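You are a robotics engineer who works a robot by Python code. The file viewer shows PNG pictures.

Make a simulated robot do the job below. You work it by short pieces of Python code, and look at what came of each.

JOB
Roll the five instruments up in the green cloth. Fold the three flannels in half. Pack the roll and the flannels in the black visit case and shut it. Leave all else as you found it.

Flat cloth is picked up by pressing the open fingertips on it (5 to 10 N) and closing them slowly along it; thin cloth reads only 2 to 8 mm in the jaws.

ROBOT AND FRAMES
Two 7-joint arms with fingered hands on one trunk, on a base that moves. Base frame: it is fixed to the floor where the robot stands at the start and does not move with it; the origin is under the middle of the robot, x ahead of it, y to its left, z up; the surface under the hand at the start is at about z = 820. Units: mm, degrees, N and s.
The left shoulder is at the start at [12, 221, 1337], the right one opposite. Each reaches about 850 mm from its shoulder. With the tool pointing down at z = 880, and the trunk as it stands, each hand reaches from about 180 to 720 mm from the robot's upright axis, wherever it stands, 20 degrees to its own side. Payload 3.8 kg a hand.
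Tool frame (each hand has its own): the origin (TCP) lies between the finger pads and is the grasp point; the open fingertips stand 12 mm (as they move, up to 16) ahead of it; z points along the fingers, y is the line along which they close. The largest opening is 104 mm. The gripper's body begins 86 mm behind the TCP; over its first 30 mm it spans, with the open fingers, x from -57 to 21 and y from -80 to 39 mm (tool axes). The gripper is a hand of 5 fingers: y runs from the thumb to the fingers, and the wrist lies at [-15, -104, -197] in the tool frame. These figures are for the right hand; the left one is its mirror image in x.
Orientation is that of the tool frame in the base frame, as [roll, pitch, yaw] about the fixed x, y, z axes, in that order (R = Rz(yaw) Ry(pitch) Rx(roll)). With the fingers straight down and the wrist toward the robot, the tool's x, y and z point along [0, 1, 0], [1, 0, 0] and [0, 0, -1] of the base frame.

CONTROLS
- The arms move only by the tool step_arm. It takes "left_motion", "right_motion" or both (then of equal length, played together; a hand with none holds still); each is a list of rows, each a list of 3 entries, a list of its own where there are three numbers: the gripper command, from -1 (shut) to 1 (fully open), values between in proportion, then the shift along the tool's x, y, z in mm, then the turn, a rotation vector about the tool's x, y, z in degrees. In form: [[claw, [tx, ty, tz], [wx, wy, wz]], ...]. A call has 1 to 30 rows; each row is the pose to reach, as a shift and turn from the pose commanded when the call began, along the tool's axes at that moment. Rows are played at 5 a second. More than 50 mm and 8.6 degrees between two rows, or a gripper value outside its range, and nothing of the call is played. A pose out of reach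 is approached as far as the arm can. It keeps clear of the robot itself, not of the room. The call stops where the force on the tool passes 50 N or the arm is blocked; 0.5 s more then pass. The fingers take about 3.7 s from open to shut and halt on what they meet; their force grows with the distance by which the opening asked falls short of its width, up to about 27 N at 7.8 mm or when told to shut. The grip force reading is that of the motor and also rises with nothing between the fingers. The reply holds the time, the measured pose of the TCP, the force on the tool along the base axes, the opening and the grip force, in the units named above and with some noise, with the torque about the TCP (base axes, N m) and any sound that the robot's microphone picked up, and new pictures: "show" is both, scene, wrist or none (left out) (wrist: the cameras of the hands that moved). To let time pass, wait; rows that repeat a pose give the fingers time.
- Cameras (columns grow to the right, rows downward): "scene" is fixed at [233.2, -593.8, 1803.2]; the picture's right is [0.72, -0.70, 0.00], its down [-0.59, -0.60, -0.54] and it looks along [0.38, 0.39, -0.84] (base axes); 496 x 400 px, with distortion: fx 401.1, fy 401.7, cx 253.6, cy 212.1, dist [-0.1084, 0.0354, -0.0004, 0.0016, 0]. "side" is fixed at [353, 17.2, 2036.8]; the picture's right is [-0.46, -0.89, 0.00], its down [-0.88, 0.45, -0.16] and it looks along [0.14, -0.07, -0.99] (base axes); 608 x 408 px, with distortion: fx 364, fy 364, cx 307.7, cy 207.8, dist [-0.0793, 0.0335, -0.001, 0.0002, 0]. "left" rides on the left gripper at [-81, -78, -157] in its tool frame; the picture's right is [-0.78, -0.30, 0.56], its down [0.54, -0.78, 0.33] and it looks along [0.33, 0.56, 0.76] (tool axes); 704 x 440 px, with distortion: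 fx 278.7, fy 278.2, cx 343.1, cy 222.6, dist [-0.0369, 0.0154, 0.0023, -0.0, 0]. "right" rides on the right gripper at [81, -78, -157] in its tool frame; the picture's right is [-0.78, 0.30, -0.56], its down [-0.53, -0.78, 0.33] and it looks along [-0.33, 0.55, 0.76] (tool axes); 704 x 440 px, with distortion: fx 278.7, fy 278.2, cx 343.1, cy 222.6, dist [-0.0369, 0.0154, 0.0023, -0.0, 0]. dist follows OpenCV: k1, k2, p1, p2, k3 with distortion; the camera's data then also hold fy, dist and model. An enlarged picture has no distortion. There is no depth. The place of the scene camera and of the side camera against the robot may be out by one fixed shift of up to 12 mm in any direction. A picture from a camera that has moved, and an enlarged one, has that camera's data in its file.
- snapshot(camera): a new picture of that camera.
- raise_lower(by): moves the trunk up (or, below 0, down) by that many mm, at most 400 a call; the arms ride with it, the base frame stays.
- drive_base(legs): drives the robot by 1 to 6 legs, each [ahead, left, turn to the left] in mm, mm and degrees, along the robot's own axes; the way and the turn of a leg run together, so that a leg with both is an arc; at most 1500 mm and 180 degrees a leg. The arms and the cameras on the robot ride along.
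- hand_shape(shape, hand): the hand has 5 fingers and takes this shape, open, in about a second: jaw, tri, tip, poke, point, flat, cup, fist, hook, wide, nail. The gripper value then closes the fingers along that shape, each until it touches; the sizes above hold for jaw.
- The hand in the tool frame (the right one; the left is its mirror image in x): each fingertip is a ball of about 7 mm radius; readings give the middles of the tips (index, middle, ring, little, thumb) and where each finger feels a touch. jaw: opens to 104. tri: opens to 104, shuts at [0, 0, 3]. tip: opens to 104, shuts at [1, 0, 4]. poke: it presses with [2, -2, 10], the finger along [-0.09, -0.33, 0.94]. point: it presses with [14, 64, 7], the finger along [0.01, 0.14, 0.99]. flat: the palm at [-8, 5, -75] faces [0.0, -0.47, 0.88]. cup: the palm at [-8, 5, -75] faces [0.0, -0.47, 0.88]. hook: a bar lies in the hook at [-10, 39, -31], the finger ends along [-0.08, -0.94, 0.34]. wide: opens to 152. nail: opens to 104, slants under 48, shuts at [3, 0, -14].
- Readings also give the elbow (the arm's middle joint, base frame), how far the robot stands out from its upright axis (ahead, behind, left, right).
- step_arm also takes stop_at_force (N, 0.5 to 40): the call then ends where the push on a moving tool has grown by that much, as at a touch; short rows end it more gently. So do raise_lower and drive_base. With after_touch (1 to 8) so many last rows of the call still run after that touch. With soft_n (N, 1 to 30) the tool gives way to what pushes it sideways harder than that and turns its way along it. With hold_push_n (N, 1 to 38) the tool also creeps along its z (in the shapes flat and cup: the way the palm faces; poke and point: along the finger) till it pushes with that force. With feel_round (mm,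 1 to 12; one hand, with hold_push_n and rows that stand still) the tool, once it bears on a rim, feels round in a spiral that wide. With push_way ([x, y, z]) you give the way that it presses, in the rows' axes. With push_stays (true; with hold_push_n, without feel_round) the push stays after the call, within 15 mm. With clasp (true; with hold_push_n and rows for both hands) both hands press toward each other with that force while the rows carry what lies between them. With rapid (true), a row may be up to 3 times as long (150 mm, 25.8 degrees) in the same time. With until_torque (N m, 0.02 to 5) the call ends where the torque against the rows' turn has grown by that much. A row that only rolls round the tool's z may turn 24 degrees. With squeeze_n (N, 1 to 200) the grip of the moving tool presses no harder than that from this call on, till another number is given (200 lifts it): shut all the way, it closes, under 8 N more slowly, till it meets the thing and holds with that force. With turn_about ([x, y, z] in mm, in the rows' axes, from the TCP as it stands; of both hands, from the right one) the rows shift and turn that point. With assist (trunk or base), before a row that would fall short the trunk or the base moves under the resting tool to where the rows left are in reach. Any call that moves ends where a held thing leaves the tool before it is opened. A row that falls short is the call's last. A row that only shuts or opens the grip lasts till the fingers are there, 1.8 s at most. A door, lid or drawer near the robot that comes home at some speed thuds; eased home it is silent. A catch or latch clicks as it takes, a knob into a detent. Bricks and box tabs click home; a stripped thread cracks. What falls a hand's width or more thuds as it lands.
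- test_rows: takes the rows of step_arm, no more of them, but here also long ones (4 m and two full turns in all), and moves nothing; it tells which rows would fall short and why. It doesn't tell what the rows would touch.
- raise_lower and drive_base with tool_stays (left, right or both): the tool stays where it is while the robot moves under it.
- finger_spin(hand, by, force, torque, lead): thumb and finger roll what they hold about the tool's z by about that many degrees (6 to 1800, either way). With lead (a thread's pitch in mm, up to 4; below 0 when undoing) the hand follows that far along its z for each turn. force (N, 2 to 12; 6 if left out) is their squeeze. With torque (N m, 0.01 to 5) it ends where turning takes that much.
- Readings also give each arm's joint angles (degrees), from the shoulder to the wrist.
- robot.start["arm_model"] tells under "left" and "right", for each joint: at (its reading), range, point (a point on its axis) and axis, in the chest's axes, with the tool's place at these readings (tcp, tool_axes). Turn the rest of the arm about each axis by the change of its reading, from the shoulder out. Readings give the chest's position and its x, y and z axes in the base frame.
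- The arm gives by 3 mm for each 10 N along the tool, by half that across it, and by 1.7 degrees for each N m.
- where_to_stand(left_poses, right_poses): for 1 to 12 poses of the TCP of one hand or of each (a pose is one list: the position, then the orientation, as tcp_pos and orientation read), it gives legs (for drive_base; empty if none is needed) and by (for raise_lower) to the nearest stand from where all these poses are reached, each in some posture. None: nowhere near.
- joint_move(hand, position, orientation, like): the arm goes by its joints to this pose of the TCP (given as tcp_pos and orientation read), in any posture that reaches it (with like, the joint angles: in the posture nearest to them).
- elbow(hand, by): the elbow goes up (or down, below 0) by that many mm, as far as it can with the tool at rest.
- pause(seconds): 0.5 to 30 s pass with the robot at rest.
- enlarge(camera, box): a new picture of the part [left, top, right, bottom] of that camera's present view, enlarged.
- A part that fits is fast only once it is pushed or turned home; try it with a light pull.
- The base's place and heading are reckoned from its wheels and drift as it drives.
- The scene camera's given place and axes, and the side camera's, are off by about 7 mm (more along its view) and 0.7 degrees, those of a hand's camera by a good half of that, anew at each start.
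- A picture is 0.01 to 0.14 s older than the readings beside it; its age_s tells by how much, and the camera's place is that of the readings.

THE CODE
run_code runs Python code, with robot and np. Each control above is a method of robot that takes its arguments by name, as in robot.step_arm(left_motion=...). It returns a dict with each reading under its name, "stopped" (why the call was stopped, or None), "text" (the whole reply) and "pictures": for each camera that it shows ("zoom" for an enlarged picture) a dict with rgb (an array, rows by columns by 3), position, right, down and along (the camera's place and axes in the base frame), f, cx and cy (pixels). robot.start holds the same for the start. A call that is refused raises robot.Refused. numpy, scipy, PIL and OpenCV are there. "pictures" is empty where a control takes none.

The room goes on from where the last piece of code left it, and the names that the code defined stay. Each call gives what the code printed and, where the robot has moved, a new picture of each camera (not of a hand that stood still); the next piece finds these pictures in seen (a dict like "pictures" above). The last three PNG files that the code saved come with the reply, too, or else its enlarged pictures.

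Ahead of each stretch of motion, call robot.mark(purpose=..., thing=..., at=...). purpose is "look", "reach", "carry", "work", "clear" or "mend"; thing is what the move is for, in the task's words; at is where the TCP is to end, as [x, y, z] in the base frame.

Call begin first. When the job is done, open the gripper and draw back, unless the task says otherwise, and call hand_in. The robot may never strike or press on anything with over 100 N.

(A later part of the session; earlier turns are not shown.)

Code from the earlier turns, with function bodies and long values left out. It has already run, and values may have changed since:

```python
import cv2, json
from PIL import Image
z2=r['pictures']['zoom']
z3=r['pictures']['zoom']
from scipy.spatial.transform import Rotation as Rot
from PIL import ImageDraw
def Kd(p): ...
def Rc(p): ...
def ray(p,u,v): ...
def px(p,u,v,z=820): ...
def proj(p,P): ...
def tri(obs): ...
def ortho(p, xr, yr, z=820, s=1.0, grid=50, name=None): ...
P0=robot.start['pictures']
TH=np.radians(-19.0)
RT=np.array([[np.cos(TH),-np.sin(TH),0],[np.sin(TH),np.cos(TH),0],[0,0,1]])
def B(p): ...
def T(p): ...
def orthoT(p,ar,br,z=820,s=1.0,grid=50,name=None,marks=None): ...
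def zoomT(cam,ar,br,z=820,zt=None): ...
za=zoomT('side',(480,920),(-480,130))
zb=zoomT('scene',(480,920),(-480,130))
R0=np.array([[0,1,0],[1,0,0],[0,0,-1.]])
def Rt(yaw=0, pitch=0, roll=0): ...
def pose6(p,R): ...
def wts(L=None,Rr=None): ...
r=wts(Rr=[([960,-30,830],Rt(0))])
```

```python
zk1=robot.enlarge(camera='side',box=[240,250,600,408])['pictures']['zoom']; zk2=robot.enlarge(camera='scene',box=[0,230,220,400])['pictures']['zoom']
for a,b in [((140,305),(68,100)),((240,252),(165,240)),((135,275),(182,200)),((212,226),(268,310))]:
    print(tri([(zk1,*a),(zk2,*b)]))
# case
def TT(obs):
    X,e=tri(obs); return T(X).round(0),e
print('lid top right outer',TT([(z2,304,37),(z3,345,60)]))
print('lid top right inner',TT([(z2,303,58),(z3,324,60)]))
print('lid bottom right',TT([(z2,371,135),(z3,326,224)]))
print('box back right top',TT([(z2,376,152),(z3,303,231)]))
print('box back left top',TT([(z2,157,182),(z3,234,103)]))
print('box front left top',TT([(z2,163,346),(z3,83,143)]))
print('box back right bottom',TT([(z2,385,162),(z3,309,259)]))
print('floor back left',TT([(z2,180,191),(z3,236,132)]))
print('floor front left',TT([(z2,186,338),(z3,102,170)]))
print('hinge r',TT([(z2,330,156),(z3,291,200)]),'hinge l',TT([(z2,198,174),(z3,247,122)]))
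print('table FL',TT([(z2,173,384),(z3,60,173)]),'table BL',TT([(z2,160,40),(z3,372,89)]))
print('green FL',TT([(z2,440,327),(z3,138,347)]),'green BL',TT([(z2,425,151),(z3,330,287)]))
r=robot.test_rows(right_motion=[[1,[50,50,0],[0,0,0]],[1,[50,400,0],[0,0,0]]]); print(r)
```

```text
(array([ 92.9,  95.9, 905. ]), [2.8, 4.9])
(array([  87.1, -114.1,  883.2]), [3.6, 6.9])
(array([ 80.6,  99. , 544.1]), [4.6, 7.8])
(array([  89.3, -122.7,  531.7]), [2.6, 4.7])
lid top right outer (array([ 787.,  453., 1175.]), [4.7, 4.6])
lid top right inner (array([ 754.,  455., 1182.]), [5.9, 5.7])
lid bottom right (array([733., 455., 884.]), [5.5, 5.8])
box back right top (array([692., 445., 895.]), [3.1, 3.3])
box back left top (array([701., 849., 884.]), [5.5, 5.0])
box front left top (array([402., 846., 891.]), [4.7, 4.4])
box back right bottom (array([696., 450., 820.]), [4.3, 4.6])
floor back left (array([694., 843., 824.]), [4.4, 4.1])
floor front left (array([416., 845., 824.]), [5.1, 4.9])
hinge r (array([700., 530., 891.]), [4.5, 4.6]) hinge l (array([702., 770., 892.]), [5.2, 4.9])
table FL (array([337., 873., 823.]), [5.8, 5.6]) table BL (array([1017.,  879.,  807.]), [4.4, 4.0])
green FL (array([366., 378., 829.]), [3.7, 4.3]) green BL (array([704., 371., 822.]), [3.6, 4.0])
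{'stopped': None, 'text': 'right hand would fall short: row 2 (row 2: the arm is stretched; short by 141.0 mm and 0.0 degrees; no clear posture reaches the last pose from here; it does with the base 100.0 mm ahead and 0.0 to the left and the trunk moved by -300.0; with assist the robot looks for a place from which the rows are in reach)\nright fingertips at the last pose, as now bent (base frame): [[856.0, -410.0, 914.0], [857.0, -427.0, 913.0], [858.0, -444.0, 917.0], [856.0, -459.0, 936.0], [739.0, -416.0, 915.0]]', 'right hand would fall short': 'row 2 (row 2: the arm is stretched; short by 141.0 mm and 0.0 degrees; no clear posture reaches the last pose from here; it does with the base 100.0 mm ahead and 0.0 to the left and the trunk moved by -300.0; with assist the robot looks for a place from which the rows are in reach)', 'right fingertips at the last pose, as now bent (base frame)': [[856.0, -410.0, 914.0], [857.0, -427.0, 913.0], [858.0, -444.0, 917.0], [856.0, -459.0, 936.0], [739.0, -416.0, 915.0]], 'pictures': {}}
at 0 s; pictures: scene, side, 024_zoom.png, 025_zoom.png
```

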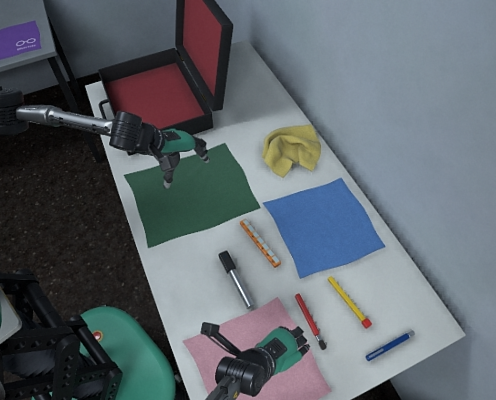

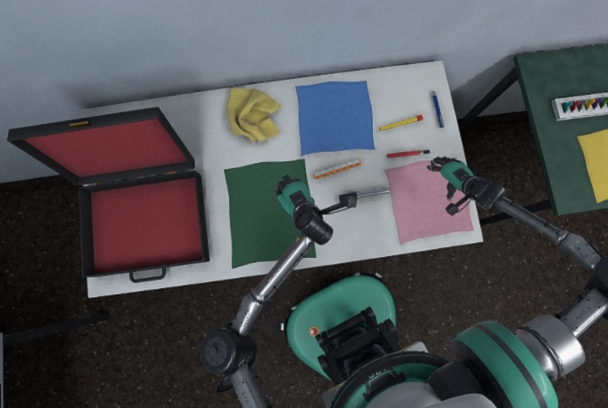

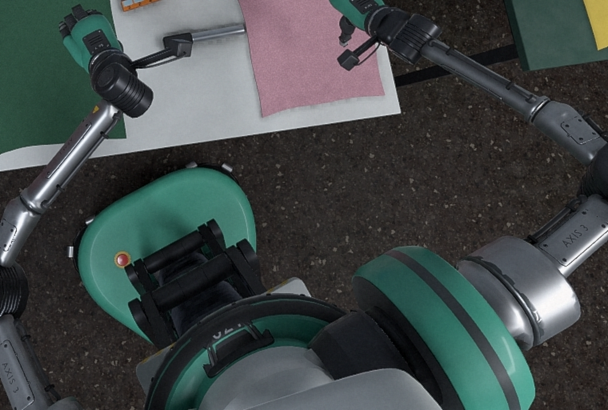

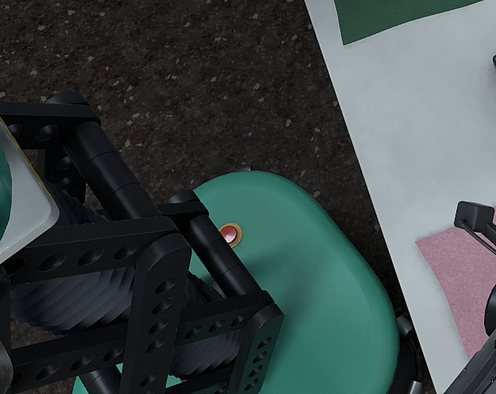

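```python
from scipy.optimize import least_squares
from scipy.interpolate import PchipInterpolator
from scipy.spatial.transform import Slerp
AM=robot.start['arm_model']
def fk(h,q):
    m=AM[h]; R=np.eye(3); t=np.zeros(3); pts=[]
    for i in range(7):
        p=np.array(m['point'][i]); ax=np.array(m['axis'][i]); ax=ax/np.linalg.norm(ax)
        pts.append(R@p+t)
        Ri=Rot.from_rotvec(ax*np.radians(q[i]-m['at'][i])).as_matrix()
        t=R@(p-Ri@p)+t; R=R@Ri
    return R@np.array(m['tcp'])+t, R@np.array(m['tool_axes']).T, np.array(pts)
def chest(stand):  # stand=(a,b,heading in table frame,z)
    a,b,hd,z=stand; Rz=Rot.from_euler('z',hd,degrees=True).as_matrix()
    return np.array([a,b,z])+Rz@np.array([-30.3,0,0]), Rz
def ik(h,p,R,stand,q0=None,n=6):
    c,Rz=chest(stand); pc=Rz.T@(np.array(p,float)-c); Rc_=Rz.T@R
    rg=np.array(AM[h]['range']); lo,hi=rg[:,0]+3,rg[:,1]-3; out=[]
    rng=np.random.default_rng(0)
    for k in range(n):
        s=np.array(q0 if (k==0 and q0 is not None) else (AM[h]['at'] if k==0 else lo+(hi-lo)*(0.2+0.6*rng.random(7))),float)
        s=np.clip(s,lo+.1,hi-.1)
        def f(q):
            P,Rr,pts=fk(h,q)
            return np.r_[P-pc,200*Rot.from_matrix(Rr@Rc_.T).as_rotvec(),0.3*(q-(lo+hi)/2)/((hi-lo)/2)]
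        r=least_squares(f,s,bounds=(lo,hi),max_nfev=60)
        e=np.linalg.norm(r.fun[:6]); out.append((round(e,0),r.cost,r.x.round(0),(Rz@fk(h,r.x)[2][3]+c).round(0)))
    out.sort(key=lambda x:x[1]); return out[0][0],out[0][2],out[0][3]
tasks={'pen':('right',[812,-406,834],Rt(90)),'pen tilt':('right',[812,-406,834],Rt(90,0,-15)),'yel':('right',[777,-266,834],Rt(9)),'placeR':('right',[490,240,850],Rt(0)),
 'scope':('left',[543,-85,836],Rt(0)),'prism':('left',[645,-16,834],Rt(10)),'placeL':('left',[490,240,840],Rt(0))}
for st in [(110,-40,0,1100),(110,-60,19,1100),(120,-100,10,1100)]:
    print(st)
    for k,(h,p,R) in tasks.items(): print('  ',k,ik(h,p,R,st,n=3))
```

```text
(110, -40, 0, 1100)
   pen (np.float64(87.0), array([ 87.,  14., 118.,  11.,  99.,  80.,  63.]), array([ 395., -358., 1073.]))
   pen tilt (np.float64(56.0), array([ 87.,  16., 131.,  11.,  92.,  75.,  53.]), array([ 393., -363., 1067.]))
   yel (np.float64(0.0), array([ 74.,  36., -74.,  62.,  64., -54.,  19.]), array([ 366., -408., 1039.]))
   placeR (np.float64(19.0), array([ 78., -20., -90.,  74.,  41., -89.,  93.]), array([ 378., -133., 1047.]))
   scope (np.float64(0.0), array([  53.,   16.,  -67.,  108.,   22., -100.,   70.]), array([358., 235., 938.]))
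   prism (np.float64(0.0), array([ 60.,  20., -65.,  93.,  27., -91.,  69.]), array([371., 257., 969.]))
   placeL (np.float64(0.0), array([ 27.,  91., -40., 137.,  49., -58.,  59.]), array([ 146.,  473., 1097.]))
(110, -60, 19, 1100)
   pen (np.float64(42.0), array([ 85.,  34., 109.,  11., 108.,  91.,  63.]), array([ 463., -371., 1072.]))
   pen tilt (np.float64(10.0), array([  83.,   47., -102.,   11.,  -34.,   81.,   62.]), array([ 460., -378., 1067.]))
   yel (np.float64(0.0), array([ 74.,  69., -81.,  87.,  63., -52.,  36.]), array([ 399., -471., 1068.]))
   placeR (np.float64(0.0), array([  63.,  -13.,  -71.,   74.,   19., -105.,   87.]), array([401., -98., 983.]))
   scope (np.float64(0.0), array([ 61.,   2., -76.,  97.,  28., -89.,  65.]), array([299., 220., 965.]))
   prism (np.float64(0.0), array([ 69.,   1., -76.,  76.,  34., -79.,  63.]), array([ 315.,  220., 1003.]))
   placeL (np.float64(0.0), array([ 37.,  52., -41., 121.,  46., -75.,  32.]), array([102., 403., 958.]))
(120, -100, 10, 1100)
   pen (np.float64(45.0), array([ 87.,  21., 120.,  11.,  97.,  86.,  67.]), array([ 448., -399., 1071.]))
   pen tilt (np.float64(13.0), array([ 86.,  22., 118.,  11., 105.,  83.,  57.]), array([ 446., -404., 1067.]))
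   yel (np.float64(0.0), array([ 72.,  50., -76.,  80.,  58., -58.,  36.]), array([ 404., -481., 1044.]))
   placeR (np.float64(28.0), array([ 80., -20., -90.,  67.,  43., -88.,  97.]), array([ 402., -145., 1054.]))
   scope (np.float64(0.0), array([ 53.,  17., -67., 111.,  24., -95.,  63.]), array([313., 218., 935.]))
   prism (np.float64(0.0), array([ 56.,  16., -61.,  92.,  25., -88.,  58.]), array([325., 218., 953.]))
   placeL (np.float64(0.0), array([ 23.,  78., -31., 127.,  55., -60.,  38.]), array([  94.,  407., 1042.]))
at 0 s; pictures: none, as the robot has not moved
```

```python
for uv in [(78,240),(100,215),(150,180),(195,168),(235,180),(255,215),(257,245),(85,280),(120,325)]:
    print(px(zk1,*uv,z=280).round(0),end=' ')
print()
for st in [(115,-160,19,1150),(115,-190,19,1150),(115,-160,25,1150)]:
    print(st)
    for nm,R in [('90',Rt(90)),('80',Rt(80)),('80 -8',Rt(80,0,-8)),('75 -5',Rt(75,0,-5)),('85 -12',Rt(85,0,-12))]:
        print('  ',nm,ik('right',[805,-406,834],R,st,n=2))
    for k in ['scope','prism','placeL']: print('  ',k,ik(*tasks[k],st,n=2))
for st in [(115,-20,19,1150),(115,10,19,1150)]:
    print(st)
    for k in ['yel','placeR','scope','prism','placeL']: print('  ',k,ik(*tasks[k],st,n=2))
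    print(ik('right',[490,240,850],Rt(0,0,-10),st,n=2))
zg=zoomT('side',(320,740),(60,470)); zg2=zoomT('scene',(320,740),(60,470))
orthoT(zg,(320,740),(60,470),z=821,s=2,name='o1.png'); orthoT(zg2,(320,740),(60,470),z=821,s=2,name='o2.png'); orthoT(P0['left'],(320,740),(-200,470),z=821,s=1.6,name='o3.png')
```

```text
[180. 217. 280.] [214. 129. 280.] [235. -47. 280.] [ 205. -180.  280.] [ 122. -268.  280.] [   8. -271.  280.] [ -67. -235.  280.] [ 73. 248. 280.] [-80. 215. 280.] 
(115, -160, 19, 1150)
   90 (np.float64(19.0), array([  79.,   37., -105.,   11.,  -34.,   81.,   75.]), array([ 477., -431., 1096.]))
   80 (np.float64(8.0), array([  79.,   38., -102.,   11.,  -36.,   78.,   83.]), array([ 476., -433., 1095.]))
   80 -8 (np.float64(0.0), array([ 75.,  51., -86.,  37., -52.,  66.,  89.]), array([ 452., -499., 1100.]))
   75 -5 (np.float64(0.0), array([ 75.,  51., -85.,  36., -53.,  66.,  95.]), array([ 453., -497., 1098.]))
   85 -12 (np.float64(0.0), array([ 75.,  53., -86.,  40., -51.,  64.,  83.]), array([ 448., -508., 1100.]))
   scope (np.float64(0.0), array([ 48.,  18., -69., 106.,  22., -83.,  54.]), array([240., 185., 968.]))
   prism (np.float64(0.0), array([ 57.,  14., -67.,  82.,  27., -74.,  53.]), array([ 275.,  174., 1003.]))
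   placeL (np.float64(0.0), array([ 22.,  55., -27., 110.,  51., -64.,  14.]), array([ 62., 302., 996.]))
(115, -190, 19, 1150)
   90 (np.float64(15.0), array([  80.,   34., -105.,   11.,  -34.,   80.,   78.]), array([ 480., -448., 1096.]))
   80 (np.float64(3.0), array([  79.,   35., -101.,   11.,  -36.,   77.,   86.]), array([ 479., -450., 1095.]))
   80 -8 (np.float64(0.0), array([ 77.,  51., -91.,  41., -50.,  62.,  93.]), array([ 454., -528., 1104.]))
   75 -5 (np.float64(0.0), array([ 76.,  51., -87.,  41., -54.,  62.,  99.]), array([ 454., -526., 1100.]))
   85 -12 (np.float64(0.0), array([ 77.,  53., -90.,  44., -50.,  61.,  87.]), array([ 450., -535., 1104.]))
   scope (np.float64(0.0), array([ 49.,  23., -68., 108.,  25., -80.,  53.]), array([230., 179., 977.]))
   prism (np.float64(0.0), array([ 54.,  16., -62.,  83.,  27., -74.,  48.]), array([262., 154., 993.]))
   placeL (np.float64(0.0), array([ 20.,  54., -21., 106.,  54., -64.,   7.]), array([ 60., 268., 990.]))
(115, -160, 25, 1150)
   90 (np.float64(7.0), array([  78.,   44., -103.,   11.,  -34.,   84.,   75.]), array([ 496., -428., 1095.]))
   80 (np.float64(0.0), array([ 74.,  53., -84.,  27., -50.,  76.,  89.]), array([ 482., -472., 1098.]))
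   80 -8 (np.float64(0.0), array([ 70.,  65., -81.,  49., -53.,  63.,  92.]), array([ 453., -523., 1103.]))
   75 -5 (np.float64(0.0), array([ 70.,  64., -82.,  48., -54.,  62.,  98.]), array([ 455., -522., 1103.]))
   85 -12 (np.float64(0.0), array([ 68.,  66., -79.,  51., -53.,  62.,  86.]), array([ 449., -529., 1102.]))
   scope (np.float64(0.0), array([ 50.,  12., -71., 101.,  23., -81.,  51.]), array([224., 172., 971.]))
   prism (np.float64(0.0), array([ 60.,   6., -70.,  75.,  29., -71.,  50.]), array([ 262.,  158., 1011.]))
   placeL (np.float64(0.0), array([ 36.,  51., -41., 104.,  53., -62.,  13.]), array([  61.,  296., 1002.]))
(115, -20, 19, 1150)
   yel (np.float64(0.0), array([-59., 123.,  23.,  84.,  83., -21.,  45.]), array([ 423., -401., 1214.]))
   placeR (np.float64(0.0), array([  57.,   -4.,  -75.,   84.,   17., -105.,   90.]), array([ 414., -100., 1000.]))
   scope (np.float64(0.0), array([ 52.,  -5., -77.,  90.,  17., -87.,  63.]), array([287., 217., 976.]))
   prism (np.float64(0.0), array([ 60.,  -6., -73.,  69.,  23., -78.,  62.]), array([ 311.,  217., 1014.]))
   placeL (np.float64(0.0), array([ 34.,  49., -49., 121.,  36., -72.,  38.]), array([111., 430., 989.]))
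(np.float64(0.0), array([  43.,  -18.,  -58.,   74.,  -11., -110.,   68.]), array([345., -56., 963.]))
(115, 10, 19, 1150)
   yel (np.float64(0.0), array([-59., 118.,  24.,  83.,  87., -22.,  36.]), array([ 411., -388., 1204.]))
   placeR (np.float64(0.0), array([  57.,    2.,  -76.,   92.,   19., -106.,   92.]), array([426., -98., 996.]))
   scope (np.float64(0.0), array([ 48., -11., -75.,  85.,  12., -88.,  61.]), array([283., 213., 969.]))
   prism (np.float64(0.0), array([ 62., -11., -77.,  64.,  24., -77.,  65.]), array([ 318.,  224., 1026.]))
   placeL (np.float64(0.0), array([ 39.,  47., -56., 122.,  34., -73.,  44.]), array([130., 458., 993.]))
(np.float64(0.0), array([  32.,  -18.,  -51.,   83.,  -25., -110.,   58.]), array([312., -40., 931.]))
at 0 s; pictures: o1.png, o2.png, o3.png
```

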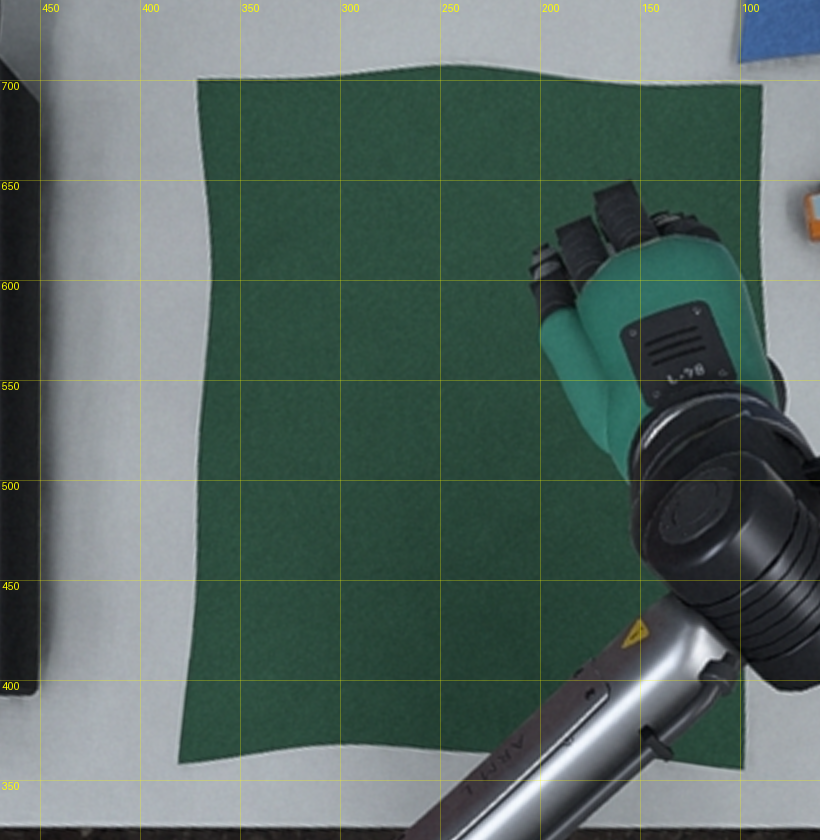

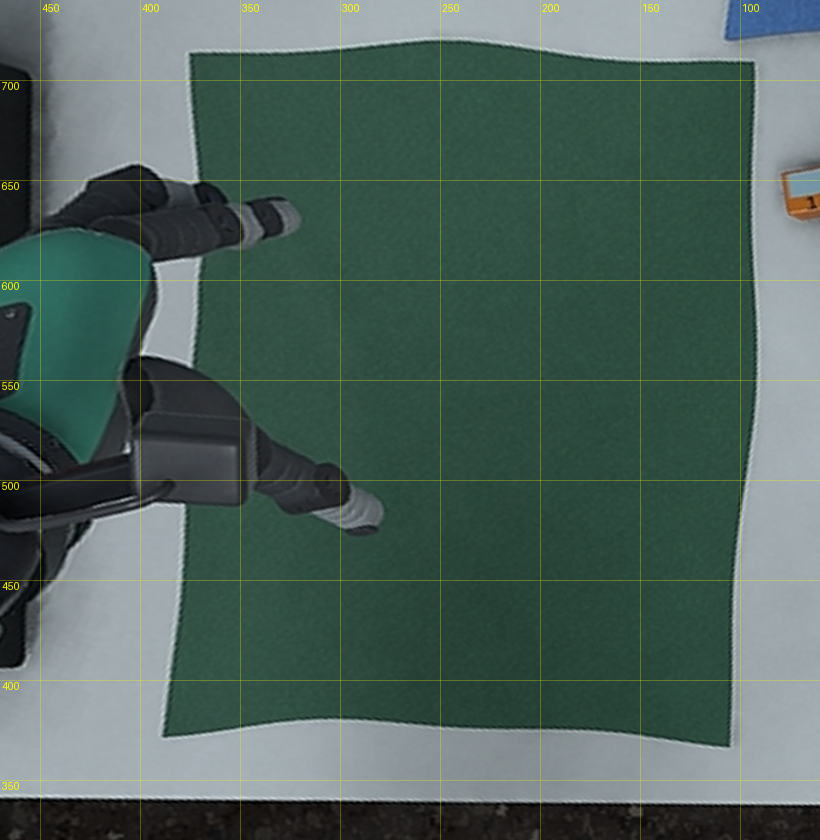

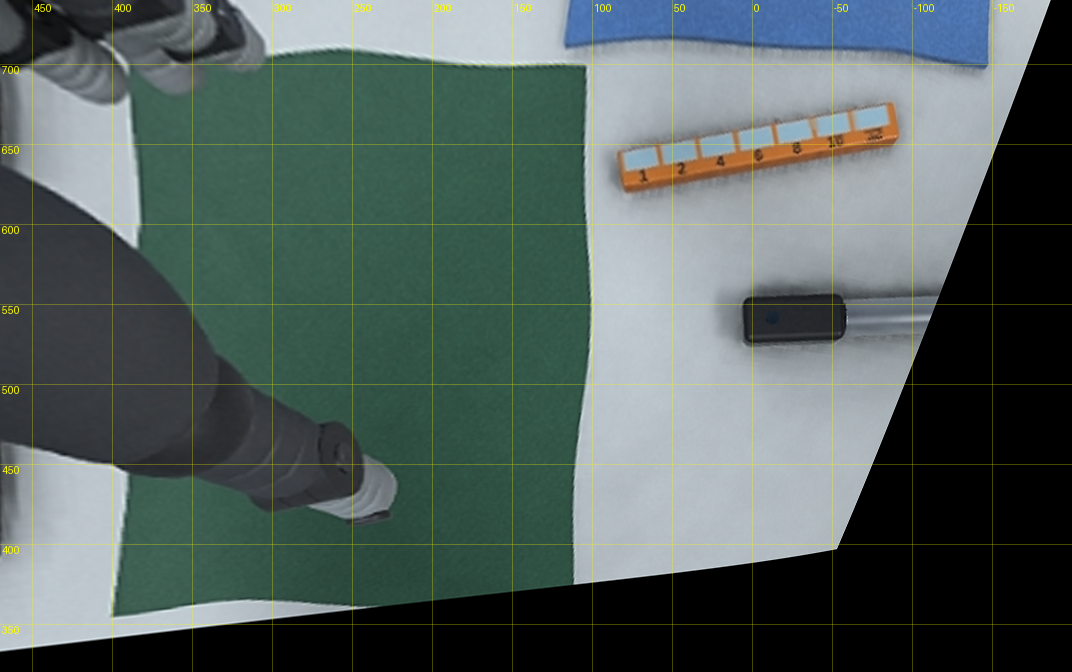

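```python
S={}
def upd(r):
    global last
    last=r
    for h in ('left','right'):
        if h+'_tcp_pos' in r:
            S[h]=(T(r[h+'_tcp_pos']),RT.T@Rot.from_euler('xyz',r[h+'_orientation'],degrees=True).as_matrix())
    return r
def ypr(R):
    M=R@R0.T; e=Rot.from_matrix(M).as_euler('ZYX',degrees=True); return np.array([e[0],-e[1],e[2]]).round(1)
def show(r,hs=('left','right')):
    print('t',r.get('t'),'stopped',r['stopped'])
    for h in hs:
        if h+'_tcp_pos' in r:
            print(' ',h,S[h][0].round(1),'ypr',ypr(S[h][1]),'F',T(r[h+'_contact_force']).round(1),'gap',r[h+'_finger_gap'],'gf',r[h+'_finger_force'],'elb',T(r[h+'_elbow']).round(0),'q',np.round(r[h+'_joint angles']))
    known=('t:','left_','right_','trunk travel','stands out','chest','robot x')
    for l in r['text'].split('\n'):
        if not l.startswith(known) or 'touch' in l: print('  |',l)
G={'left':1.0,'right':1.0}
def g(gap): return float(np.clip(gap/52-1,-1,1))
def rows_from(h,poses):
    p0,R0_=S[h]
    return [[float(gr),[float(x) for x in R0_.T@(np.array(p,float)-p0)],[float(x) for x in Rot.from_matrix(R0_.T@R).as_rotvec(degrees=True)]] for p,R,gr in poses]
def path(h,wps,n=None,v=40,w=7,ease=True):
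    # wps: (pos,R,grip); smooth path from the present pose
    P=[S[h][0]];Rs=[S[h][1]];Gs=[G[h]]
    for p,R,gr in wps:
        P.append(np.array(p,float) if p is not None else P[-1]);Rs.append(R if R is not None else Rs[-1]);Gs.append(gr if gr is not None else Gs[-1])
    c=[0]
    for i in range(1,len(P)):
        c.append(c[-1]+max(np.linalg.norm(P[i]-P[i-1])/v,np.degrees(Rot.from_matrix(Rs[i-1].T@Rs[i]).magnitude())/w,0.3))
    c=np.array(c); f=PchipInterpolator(c,np.array(P)); sl=Slerp(c,Rot.from_matrix(np.array(Rs)))
    N=n or int(np.ceil(c[-1]*1.08))+(2 if ease else 0)
    while True:
        wt=np.ones(N)
        if ease and N>=4: wt[0]=wt[-1]=0.35; wt[1]=wt[-2]=0.8
        s=np.minimum(np.cumsum(wt)/wt.sum()*c[-1],c[-1])
        out=[(f(x),sl(x).as_matrix(),float(np.interp(x,c,Gs))) for x in s]
        pp=np.array([P[0]]+[o[0] for o in out])
        ang=[np.degrees(Rot.from_matrix(a.T@b).magnitude()) for a,b in zip([Rs[0]]+[o[1] for o in out[:-1]],[o[1] for o in out])]
        if np.linalg.norm(np.diff(pp,axis=0),axis=1).max()<48.5 and max(ang)<8.3: return out
        N+=1
def play(L=None,Rr=None,test=False,quiet=False,**kw):
    d={}
    if L is not None and Rr is not None:
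        n=max(len(L),len(Rr)); L=L+[L[-1]]*(n-len(L)); Rr=Rr+[Rr[-1]]*(n-len(Rr))
    n=len(L if L is not None else Rr)
    if test:
        k=max(1,int(np.ceil(n/30))); idx=sorted(set(list(range(n-1,-1,-k))))
        if L is not None: d['left_motion']=rows_from('left',[L[i] for i in idx])
        if Rr is not None: d['right_motion']=rows_from('right',[Rr[i] for i in idx])
        r=robot.test_rows(**d); t='\n'.join(l for l in r['text'].split('\n') if 'fingertips at' not in l); print('TEST',n,t); return 'fall short' not in t
    for i in range(0,n,30):
        d={}
        if L is not None: d['left_motion']=rows_from('left',L[i:i+30])
        if Rr is not None: d['right_motion']=rows_from('right',Rr[i:i+30])
        r=upd(robot.step_arm(**d,**kw))
        if L is not None: G['left']=L[i:i+30][-1][2]
        if Rr is not None: G['right']=Rr[i:i+30][-1][2]
        if r['stopped']: break
    if not quiet: show(r,[h for h,x in (('left',L),('right',Rr)) if x is not None])
    return r
def both(wl,wr,**k):
    n=max(len(path('left',wl,**k)),len(path('right',wr,**k)))
    return path('left',wl,n=n,**k),path('right',wr,n=n,**k)
def mark(purpose,thing,p): robot.mark(purpose=purpose,thing=thing,at=[float(x) for x in B(p)])
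upd(robot.start)
mark('reach','prism bar (instrument)',[645,-10,880])
r=upd(robot.raise_lower(by=-165,tool_stays='right')); show(r); print(r['stands out'],r['chest position'],r['chest axes'])
zk1=robot.enlarge(camera='side',box=[240,250,440,408])['pictures']['zoom']; zk2=robot.enlarge(camera='scene',box=[0,230,220,400])['pictures']['zoom']
```

```text
t 2.9 stopped None
  left [515.6 134.6 887. ] ypr [19.1 -0.1  0. ] F [-0.2  0.  -0.2] gap 103.6 gf 0.1 elb [167. 294. 958.] q [ 48.   5. -50.  96.   7. -95.  50.]
  right [ 530.  -312.2  920.6] ypr [19.3 -0.2 -0.1] F [-0.   0.1  0. ] gap 103.6 gf 0.0 elb [ 236. -352. 1380.] q [ -4. 144. -40. 119.  66.  10.  63.]
[610.0, 320.0, 300.0, 530.0] [5.9, -0.1, 1169.3] [[0.9925, 0.0, -0.1225], [0.0, 1.0, 0.0001], [0.1225, -0.0001, 0.9925]]
at 3 s; pictures: scene, left, side, 033_zoom.png, 034_zoom.png
```

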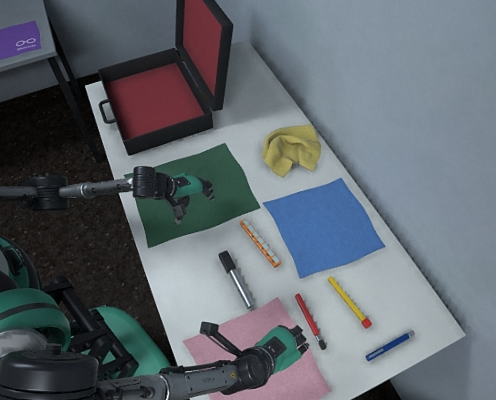

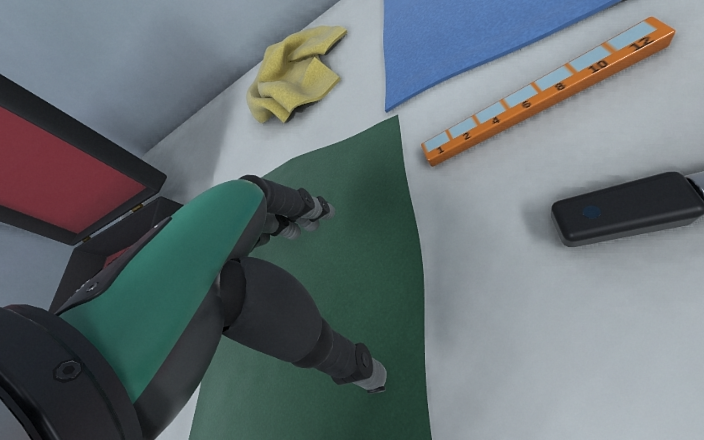

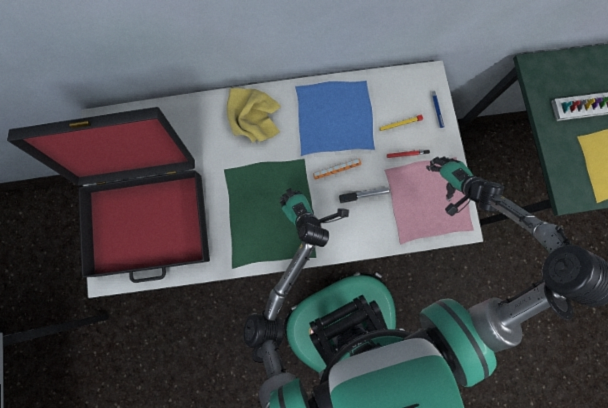

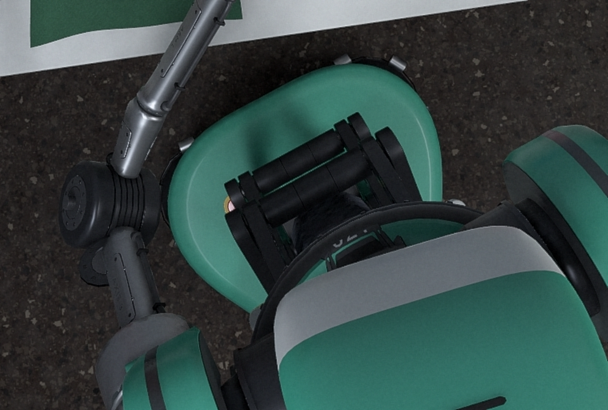

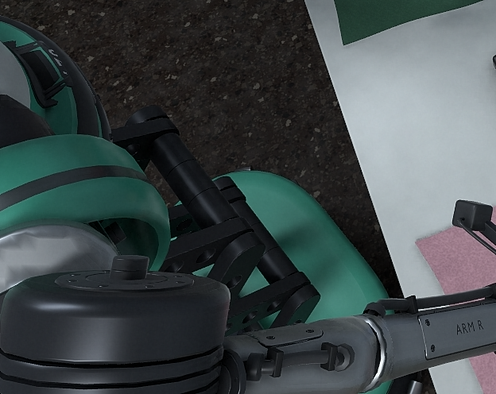

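```python
print('knee',tri([(zk1,388,140),(zk2,245,243)]),tri([(zk1,355,120),(zk2,305,295)]))
L1=seen['left']
print('green BR',TT([(P0['left'],441.5,182),(L1,397.5,115)]),'blue NL',TT([(P0['left'],432,178),(L1,386.5,111.5)]))
orthoT(L1,(420,760),(-150,250),z=821,s=2,name='o1.png')
mark('reach','prism bar (instrument)',[630,-20,887])
r=upd(robot.drive_base(legs=[[50,-165,0]])); show(r); print(r['robot x, y, heading'])
```

```text
knee (array([ 138.8, -126. ,  769.3]), [3.9, 4.7]) (array([ 139.3, -124.9,  479.6]), [1.3, 1.5])
green BR (array([699., 104., 820.]), [0.0, 0.0]) blue NL (array([712., 116., 819.]), [0.3, 0.4])
t 5.0 stopped None
  left [616.   -8.1 886.4] ypr [19.2 -0.1  0.1] F [-0.   0.1  0. ] gap 103.6 gf 0.2 elb [267. 151. 959.] q [ 48.   5. -50.  95.   7. -95.  50.]
  right [ 629.8 -455.5  920.6] ypr [19.3 -0.2 -0.1] F [0.  0.2 0. ] gap 103.6 gf 0.1 elb [ 337. -496. 1380.] q [ -4. 143. -40. 119.  66.  10.  63.]
[48.4, -168.2, -0.0]
at 5 s; pictures: scene, right, left, side, o1.png
```

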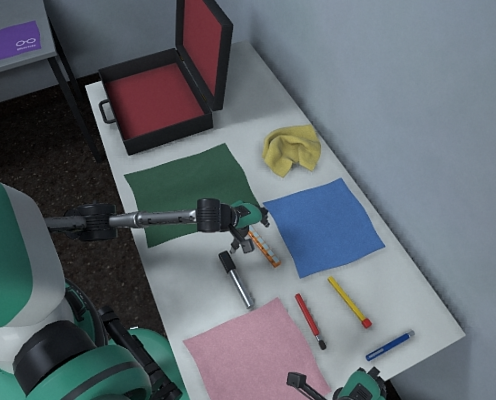

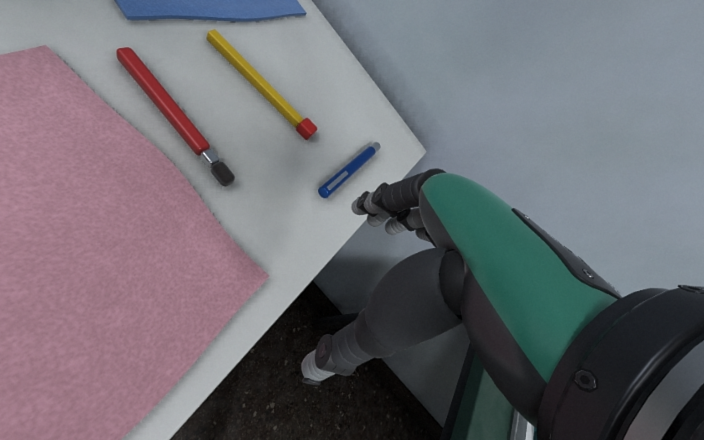

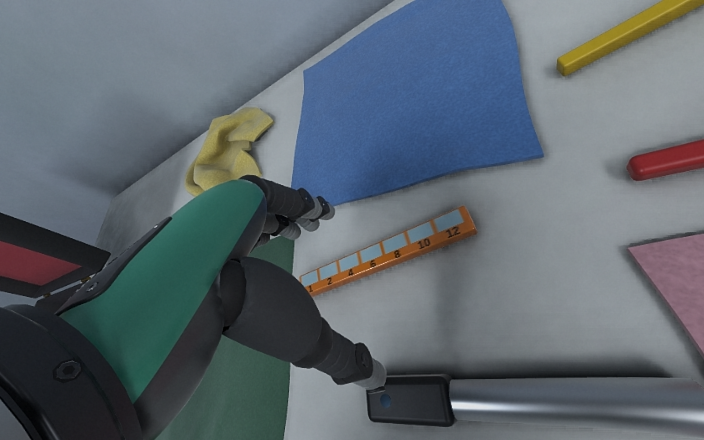

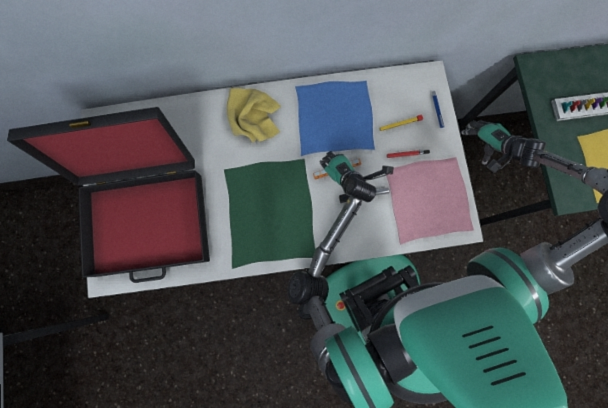

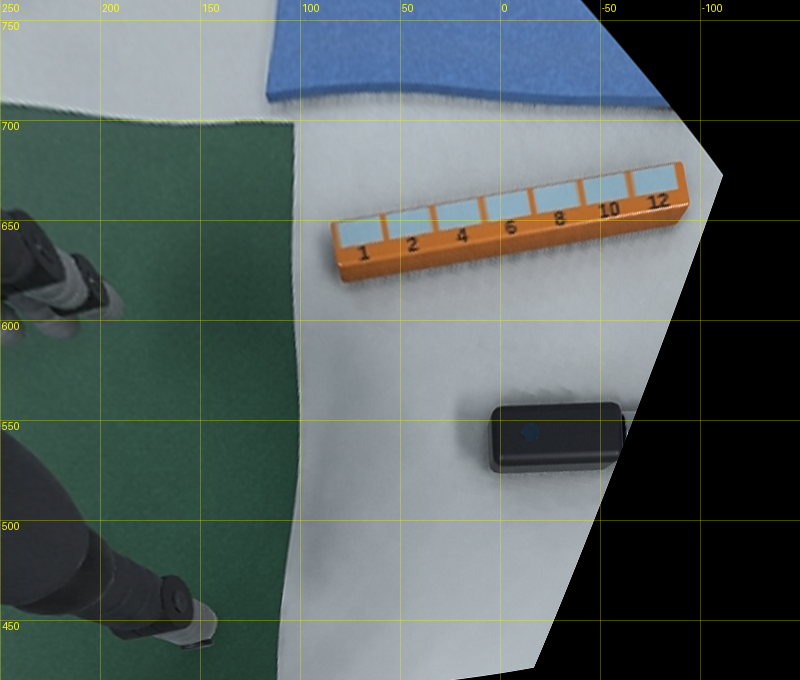

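```python
L2=seen['left']; R2=seen['right']
orthoT(L2,(480,800),(-300,150),z=831,s=2.2,name='o1.png'); orthoT(R2,(600,920),(-500,-130),z=828,s=2.2,name='o2.png')
print('prism top corner',TT([(L1,656,17),(L2,465,207)]),TT([(L1,676,31),(L2,476,231)]),'bottom',TT([(L1,669,43),(L2,473,236)]))
print('scope dot',TT([(L1,591,212),(L2,385,400)]))
print('blue NR',T(px(L2,543,156)),T(px(R2,127,19)),'pink FL',T(px(L2,628,246)),T(px(R2,46,45)),T(px(P0['right'],255,139)))
```

```text
prism top corner (array([665., -85., 834.]), [0.6, 0.5]) (array([645., -88., 834.]), [2.1, 1.6]) bottom (array([643., -85., 829.]), [0.8, 0.6])
scope dot (array([536., -10., 845.]), [0.1, 0.1])
blue NR [ 695.85943158 -144.78463919  820.        ] [ 697.34178993 -150.29160401  820.        ] pink FL [ 619.49877383 -166.79254175  820.        ] [ 621.31857828 -168.36381618  820.        ] [ 621.54342693 -170.0707789   820.        ]
at 5 s; pictures: o1.png, o2.png
```

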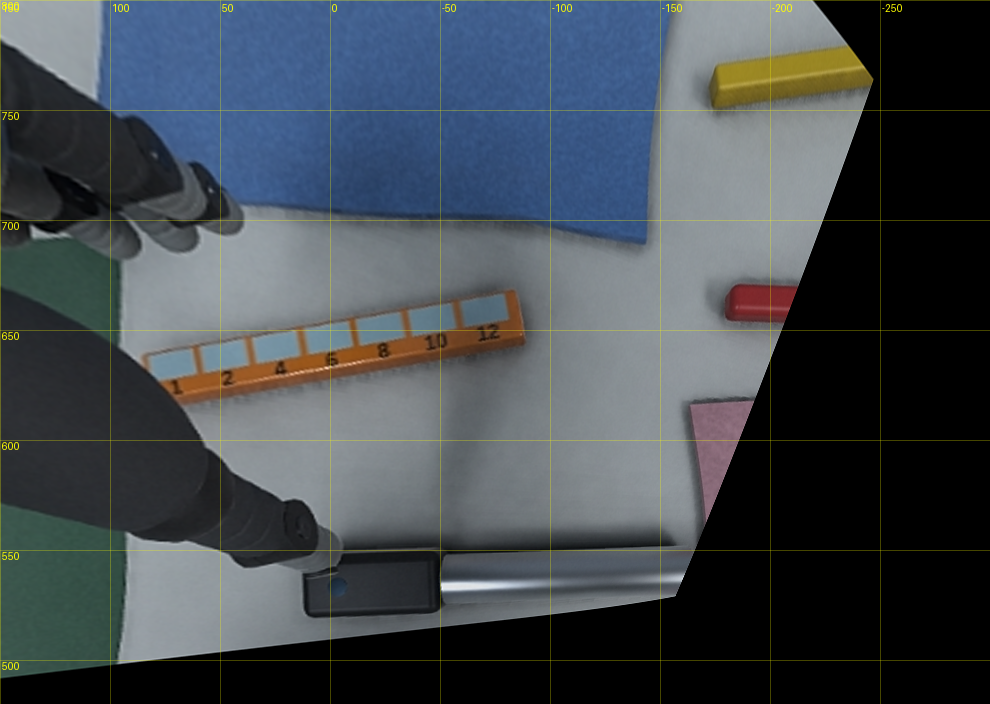

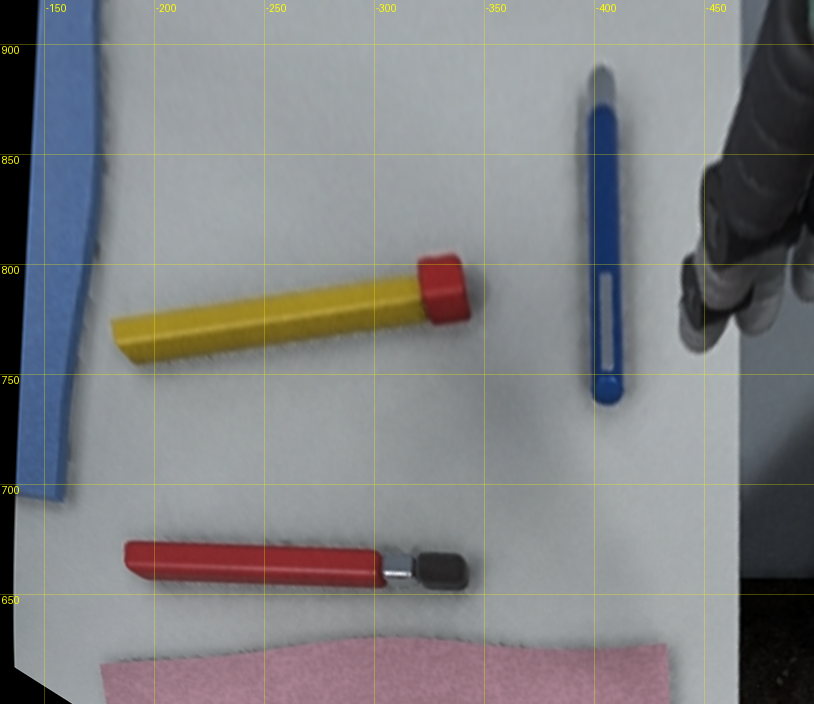

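```python
def tipsW(h,r=None):
    r=r or last; return np.array([S[h][0]+S[h][1]@np.array(t) for t in r[h+'_fingertips']])
def overlay(p,pts,name,rad=7,scale=1):
    I=Image.fromarray(p['rgb']).resize((p['rgb'].shape[1]*scale,p['rgb'].shape[0]*scale),Image.LANCZOS); D=ImageDraw.Draw(I)
    for q in pts:
        u,v=(proj(p,B(q))[0]+0.5)*scale; d=(B(q)-p['position'])@np.array(p['along']); rr=p['f']*rad/d*scale
        D.ellipse([u-rr,v-rr,u+rr,v+rr],outline=(255,0,255))
    I.save(name)
zz=robot.enlarge(camera='left',box=[230,170,450,410])['pictures']['zoom']; overlay(zz,tipsW('left'),'o1.png',scale=2)
zz=robot.enlarge(camera='right',box=[250,170,470,410])['pictures']['zoom']; overlay(zz,tipsW('right'),'o2.png',scale=2)
for R in [Rt(90),Rt(85,0,-5),Rt(88,0,-10)]:
    play(Rr=path('right',[([805,-404,870],R,g(40)),([805,-404,834],R,g(40))]),test=True)
play(L=path('left',[([640,-6,850],Rt(9.5),g(46)),([640,-6,834],Rt(9.5),g(46)),([630,10,880],Rt(9.5),g(46)),([530,230,880],Rt(0),g(46)),([525,235,835],Rt(0),g(46))]),test=True)
```

```text
TEST 14 right hand would fall short: row 11, 12, 13, 14 (row 11: joint 1 at its end (1 is at the shoulder); short by 10.0 mm and 6.0 degrees; the last pose is in reach with the trunk moved by -50.0 mm; with assist the robot looks for a place from which the rows are in reach)
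TEST 14 right hand would fall short: row 12, 13, 14 (row 12: joint 1 at its end (1 is at the shoulder); short by 7.0 mm and 4.0 degrees; another posture of the arm reaches the last pose; with assist the robot looks for a place from which the rows are in reach)
TEST 14 right hand would fall short: row 13, 14 (row 13: joint 1 at its end (1 is at the shoulder); short by 20.0 mm and 1.0 degrees; another posture of the arm reaches the last pose; with assist the robot looks for a place from which the rows are in reach)
TEST 14 every row is in reach
at 5 s; pictures: scene, side, o1.png, o2.png
```

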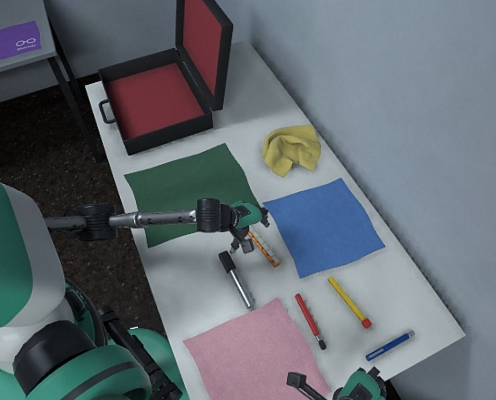

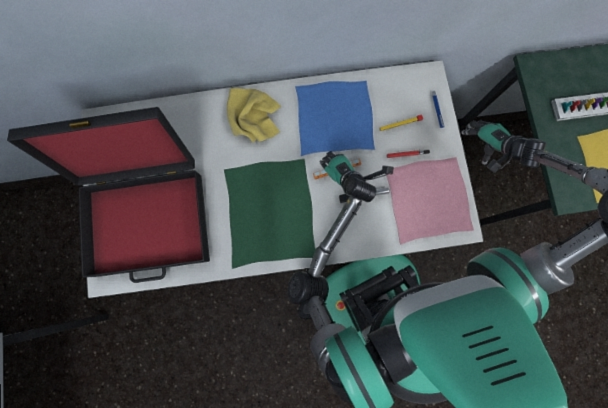

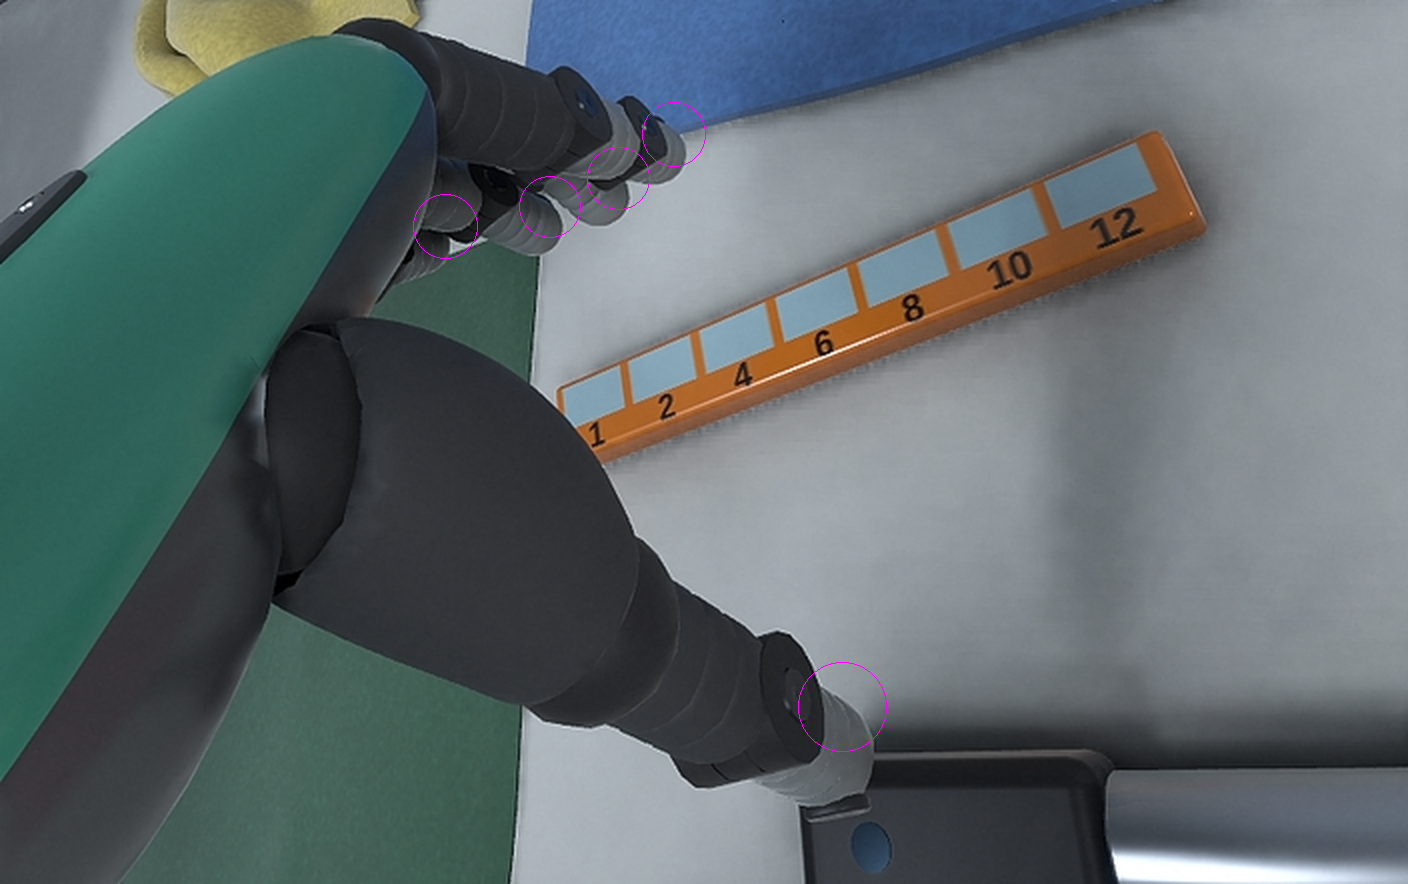

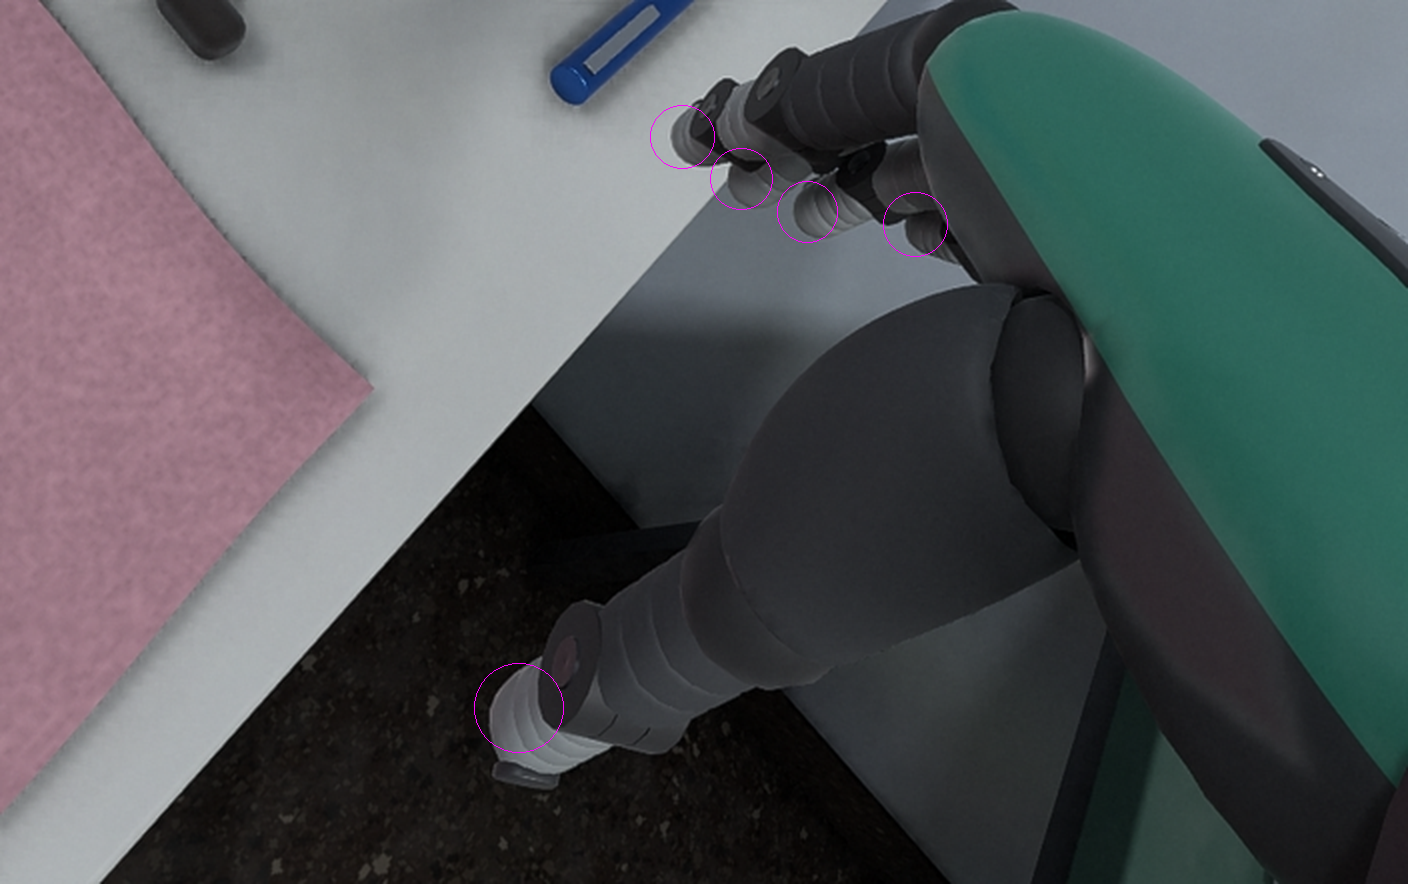

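```python
def fix(p,h):
    p=dict(p); dr,dd={'left':(2,-3.5),'right':(-0.7,0.5)}[h]
    p['position']=np.array(p['position'])+dr*np.array(p['right'])+dd*np.array(p['down']); return p
def chest(stand=None):
    c=T(last['chest position']); Rz=RT.T@np.array(last['chest axes']).T
    if stand is None: return c,Rz
    x,y,hd=last['robot x, y, heading']; o=T([x,y,0]); D=Rot.from_euler('z',stand[2]-(hd+19),degrees=True).as_matrix()
    c=np.array([stand[0],stand[1],0])+D@(c-o)
    if len(stand)>3: c[2]=stand[3]
    return c,D@Rz
def fkW(h,q,stand=None):
    c,Rz=chest(stand); P,R,pts=fk(h,q); return Rz@P+c,Rz@R,pts@Rz.T+c
print(fkW('right',last['right_joint angles'])[0],S['right'][0])
for R in [Rt(90),Rt(86,0,-5)]:
    for z in (905,834): print(ik('right',[808,-404,z],R,None,q0=[75,51,-86,37,-52,66,89],n=1))
q1=ik('right',[790,-410,905],Rt(82,0,-5),None,q0=[75,51,-86,37,-52,66,89],n=1)[1]; q0=np.array(last['right_joint angles'])
for s in np.linspace(0,1,9):
    P,R,pts=fkW('right',q0+(q1-q0)*s); print(P.round(0),ypr(R),pts[3].round(0))
```

```text
[ 628.89837738 -455.23815428  920.65298095] [ 629.7995828  -455.47207984  920.6       ]
(np.float64(8.0), array([ 88.,  40., -70.,  11., -69.,  91.,  78.]), array([ 496., -416., 1137.]))
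(np.float64(16.0), array([ 81.,  39., -78.,  11., -58.,  84.,  74.]), array([ 491., -415., 1104.]))
(np.float64(0.0), array([ 81.,  51., -65.,  33., -68.,  83.,  88.]), array([ 472., -471., 1121.]))
(np.float64(0.0), array([ 80.,  40., -75.,  11., -58.,  81.,  74.]), array([ 489., -418., 1102.]))
[ 629. -455.  921.] [19.4 -0.3 -0.1] [ 336. -496. 1380.]
[ 677. -463.  961.] [27.1 13.   1.4] [ 311. -544. 1350.]
[ 704. -473.  987.] [35.7 22.4  0.1] [ 296. -581. 1307.]
[ 718. -479.  991.] [45.1 27.6 -2.7] [ 294. -604. 1258.]
[ 729. -477.  977.] [54.7 28.6 -5.8] [ 306. -613. 1208.]
[ 740. -467.  952.] [63.6 25.9 -7.7] [ 331. -606. 1165.]
[ 755. -450.  926.] [71.1 19.9 -8.1] [ 365. -587. 1133.]
[ 773. -430.  908.] [77.2 11.1 -7.2] [ 405. -555. 1117.]
[ 791. -414.  909.] [81.5 -0.3 -5.5] [ 443. -515. 1119.]
at 5 s; pictures: none, as the robot has not moved
```

```python
print(last['t'],S['left'][0],S['right'][0])
Rp=Rt(9.5)
mark('reach','prism bar (instrument)',[643,-9,835])
r=play(L=path('left',[([640,-9,872],Rt(11),g(60)),([643,-9,846],Rp,g(46))],n=11),show='wrist')
print(r['left_fingertips'])
p=fix(r['pictures']['left'],'left')
orthoT(p,(580,720),(-110,110),z=834,s=4,grid=20,name='o1.png',marks=list(tipsW('left')))
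```

```text
5.0 [615.99495989  -8.09255149 886.4       ] [ 629.7995828  -455.47207984  920.6       ]
t 7.7 stopped None
  left [643.4  -9.4 845.6] ypr [ 9.8 -0.2  0.1] F [0.3 0.2 0.2] gap 43.3 gf 0.1 elb [266. 152. 958.] q [ 48.   5. -50.  87.  11. -82.  42.]
  | left joints allow a turn about the tool's z of: [110.0, -70.0]
[[-5.9, 28.7, 4.3], [10.6, 29.0, 4.3], [26.9, 29.6, 0.2], [42.9, 32.8, -12.5], [0.1, -28.0, 3.0]]
at 8 s; pictures: scene, left, side, o1.png
```

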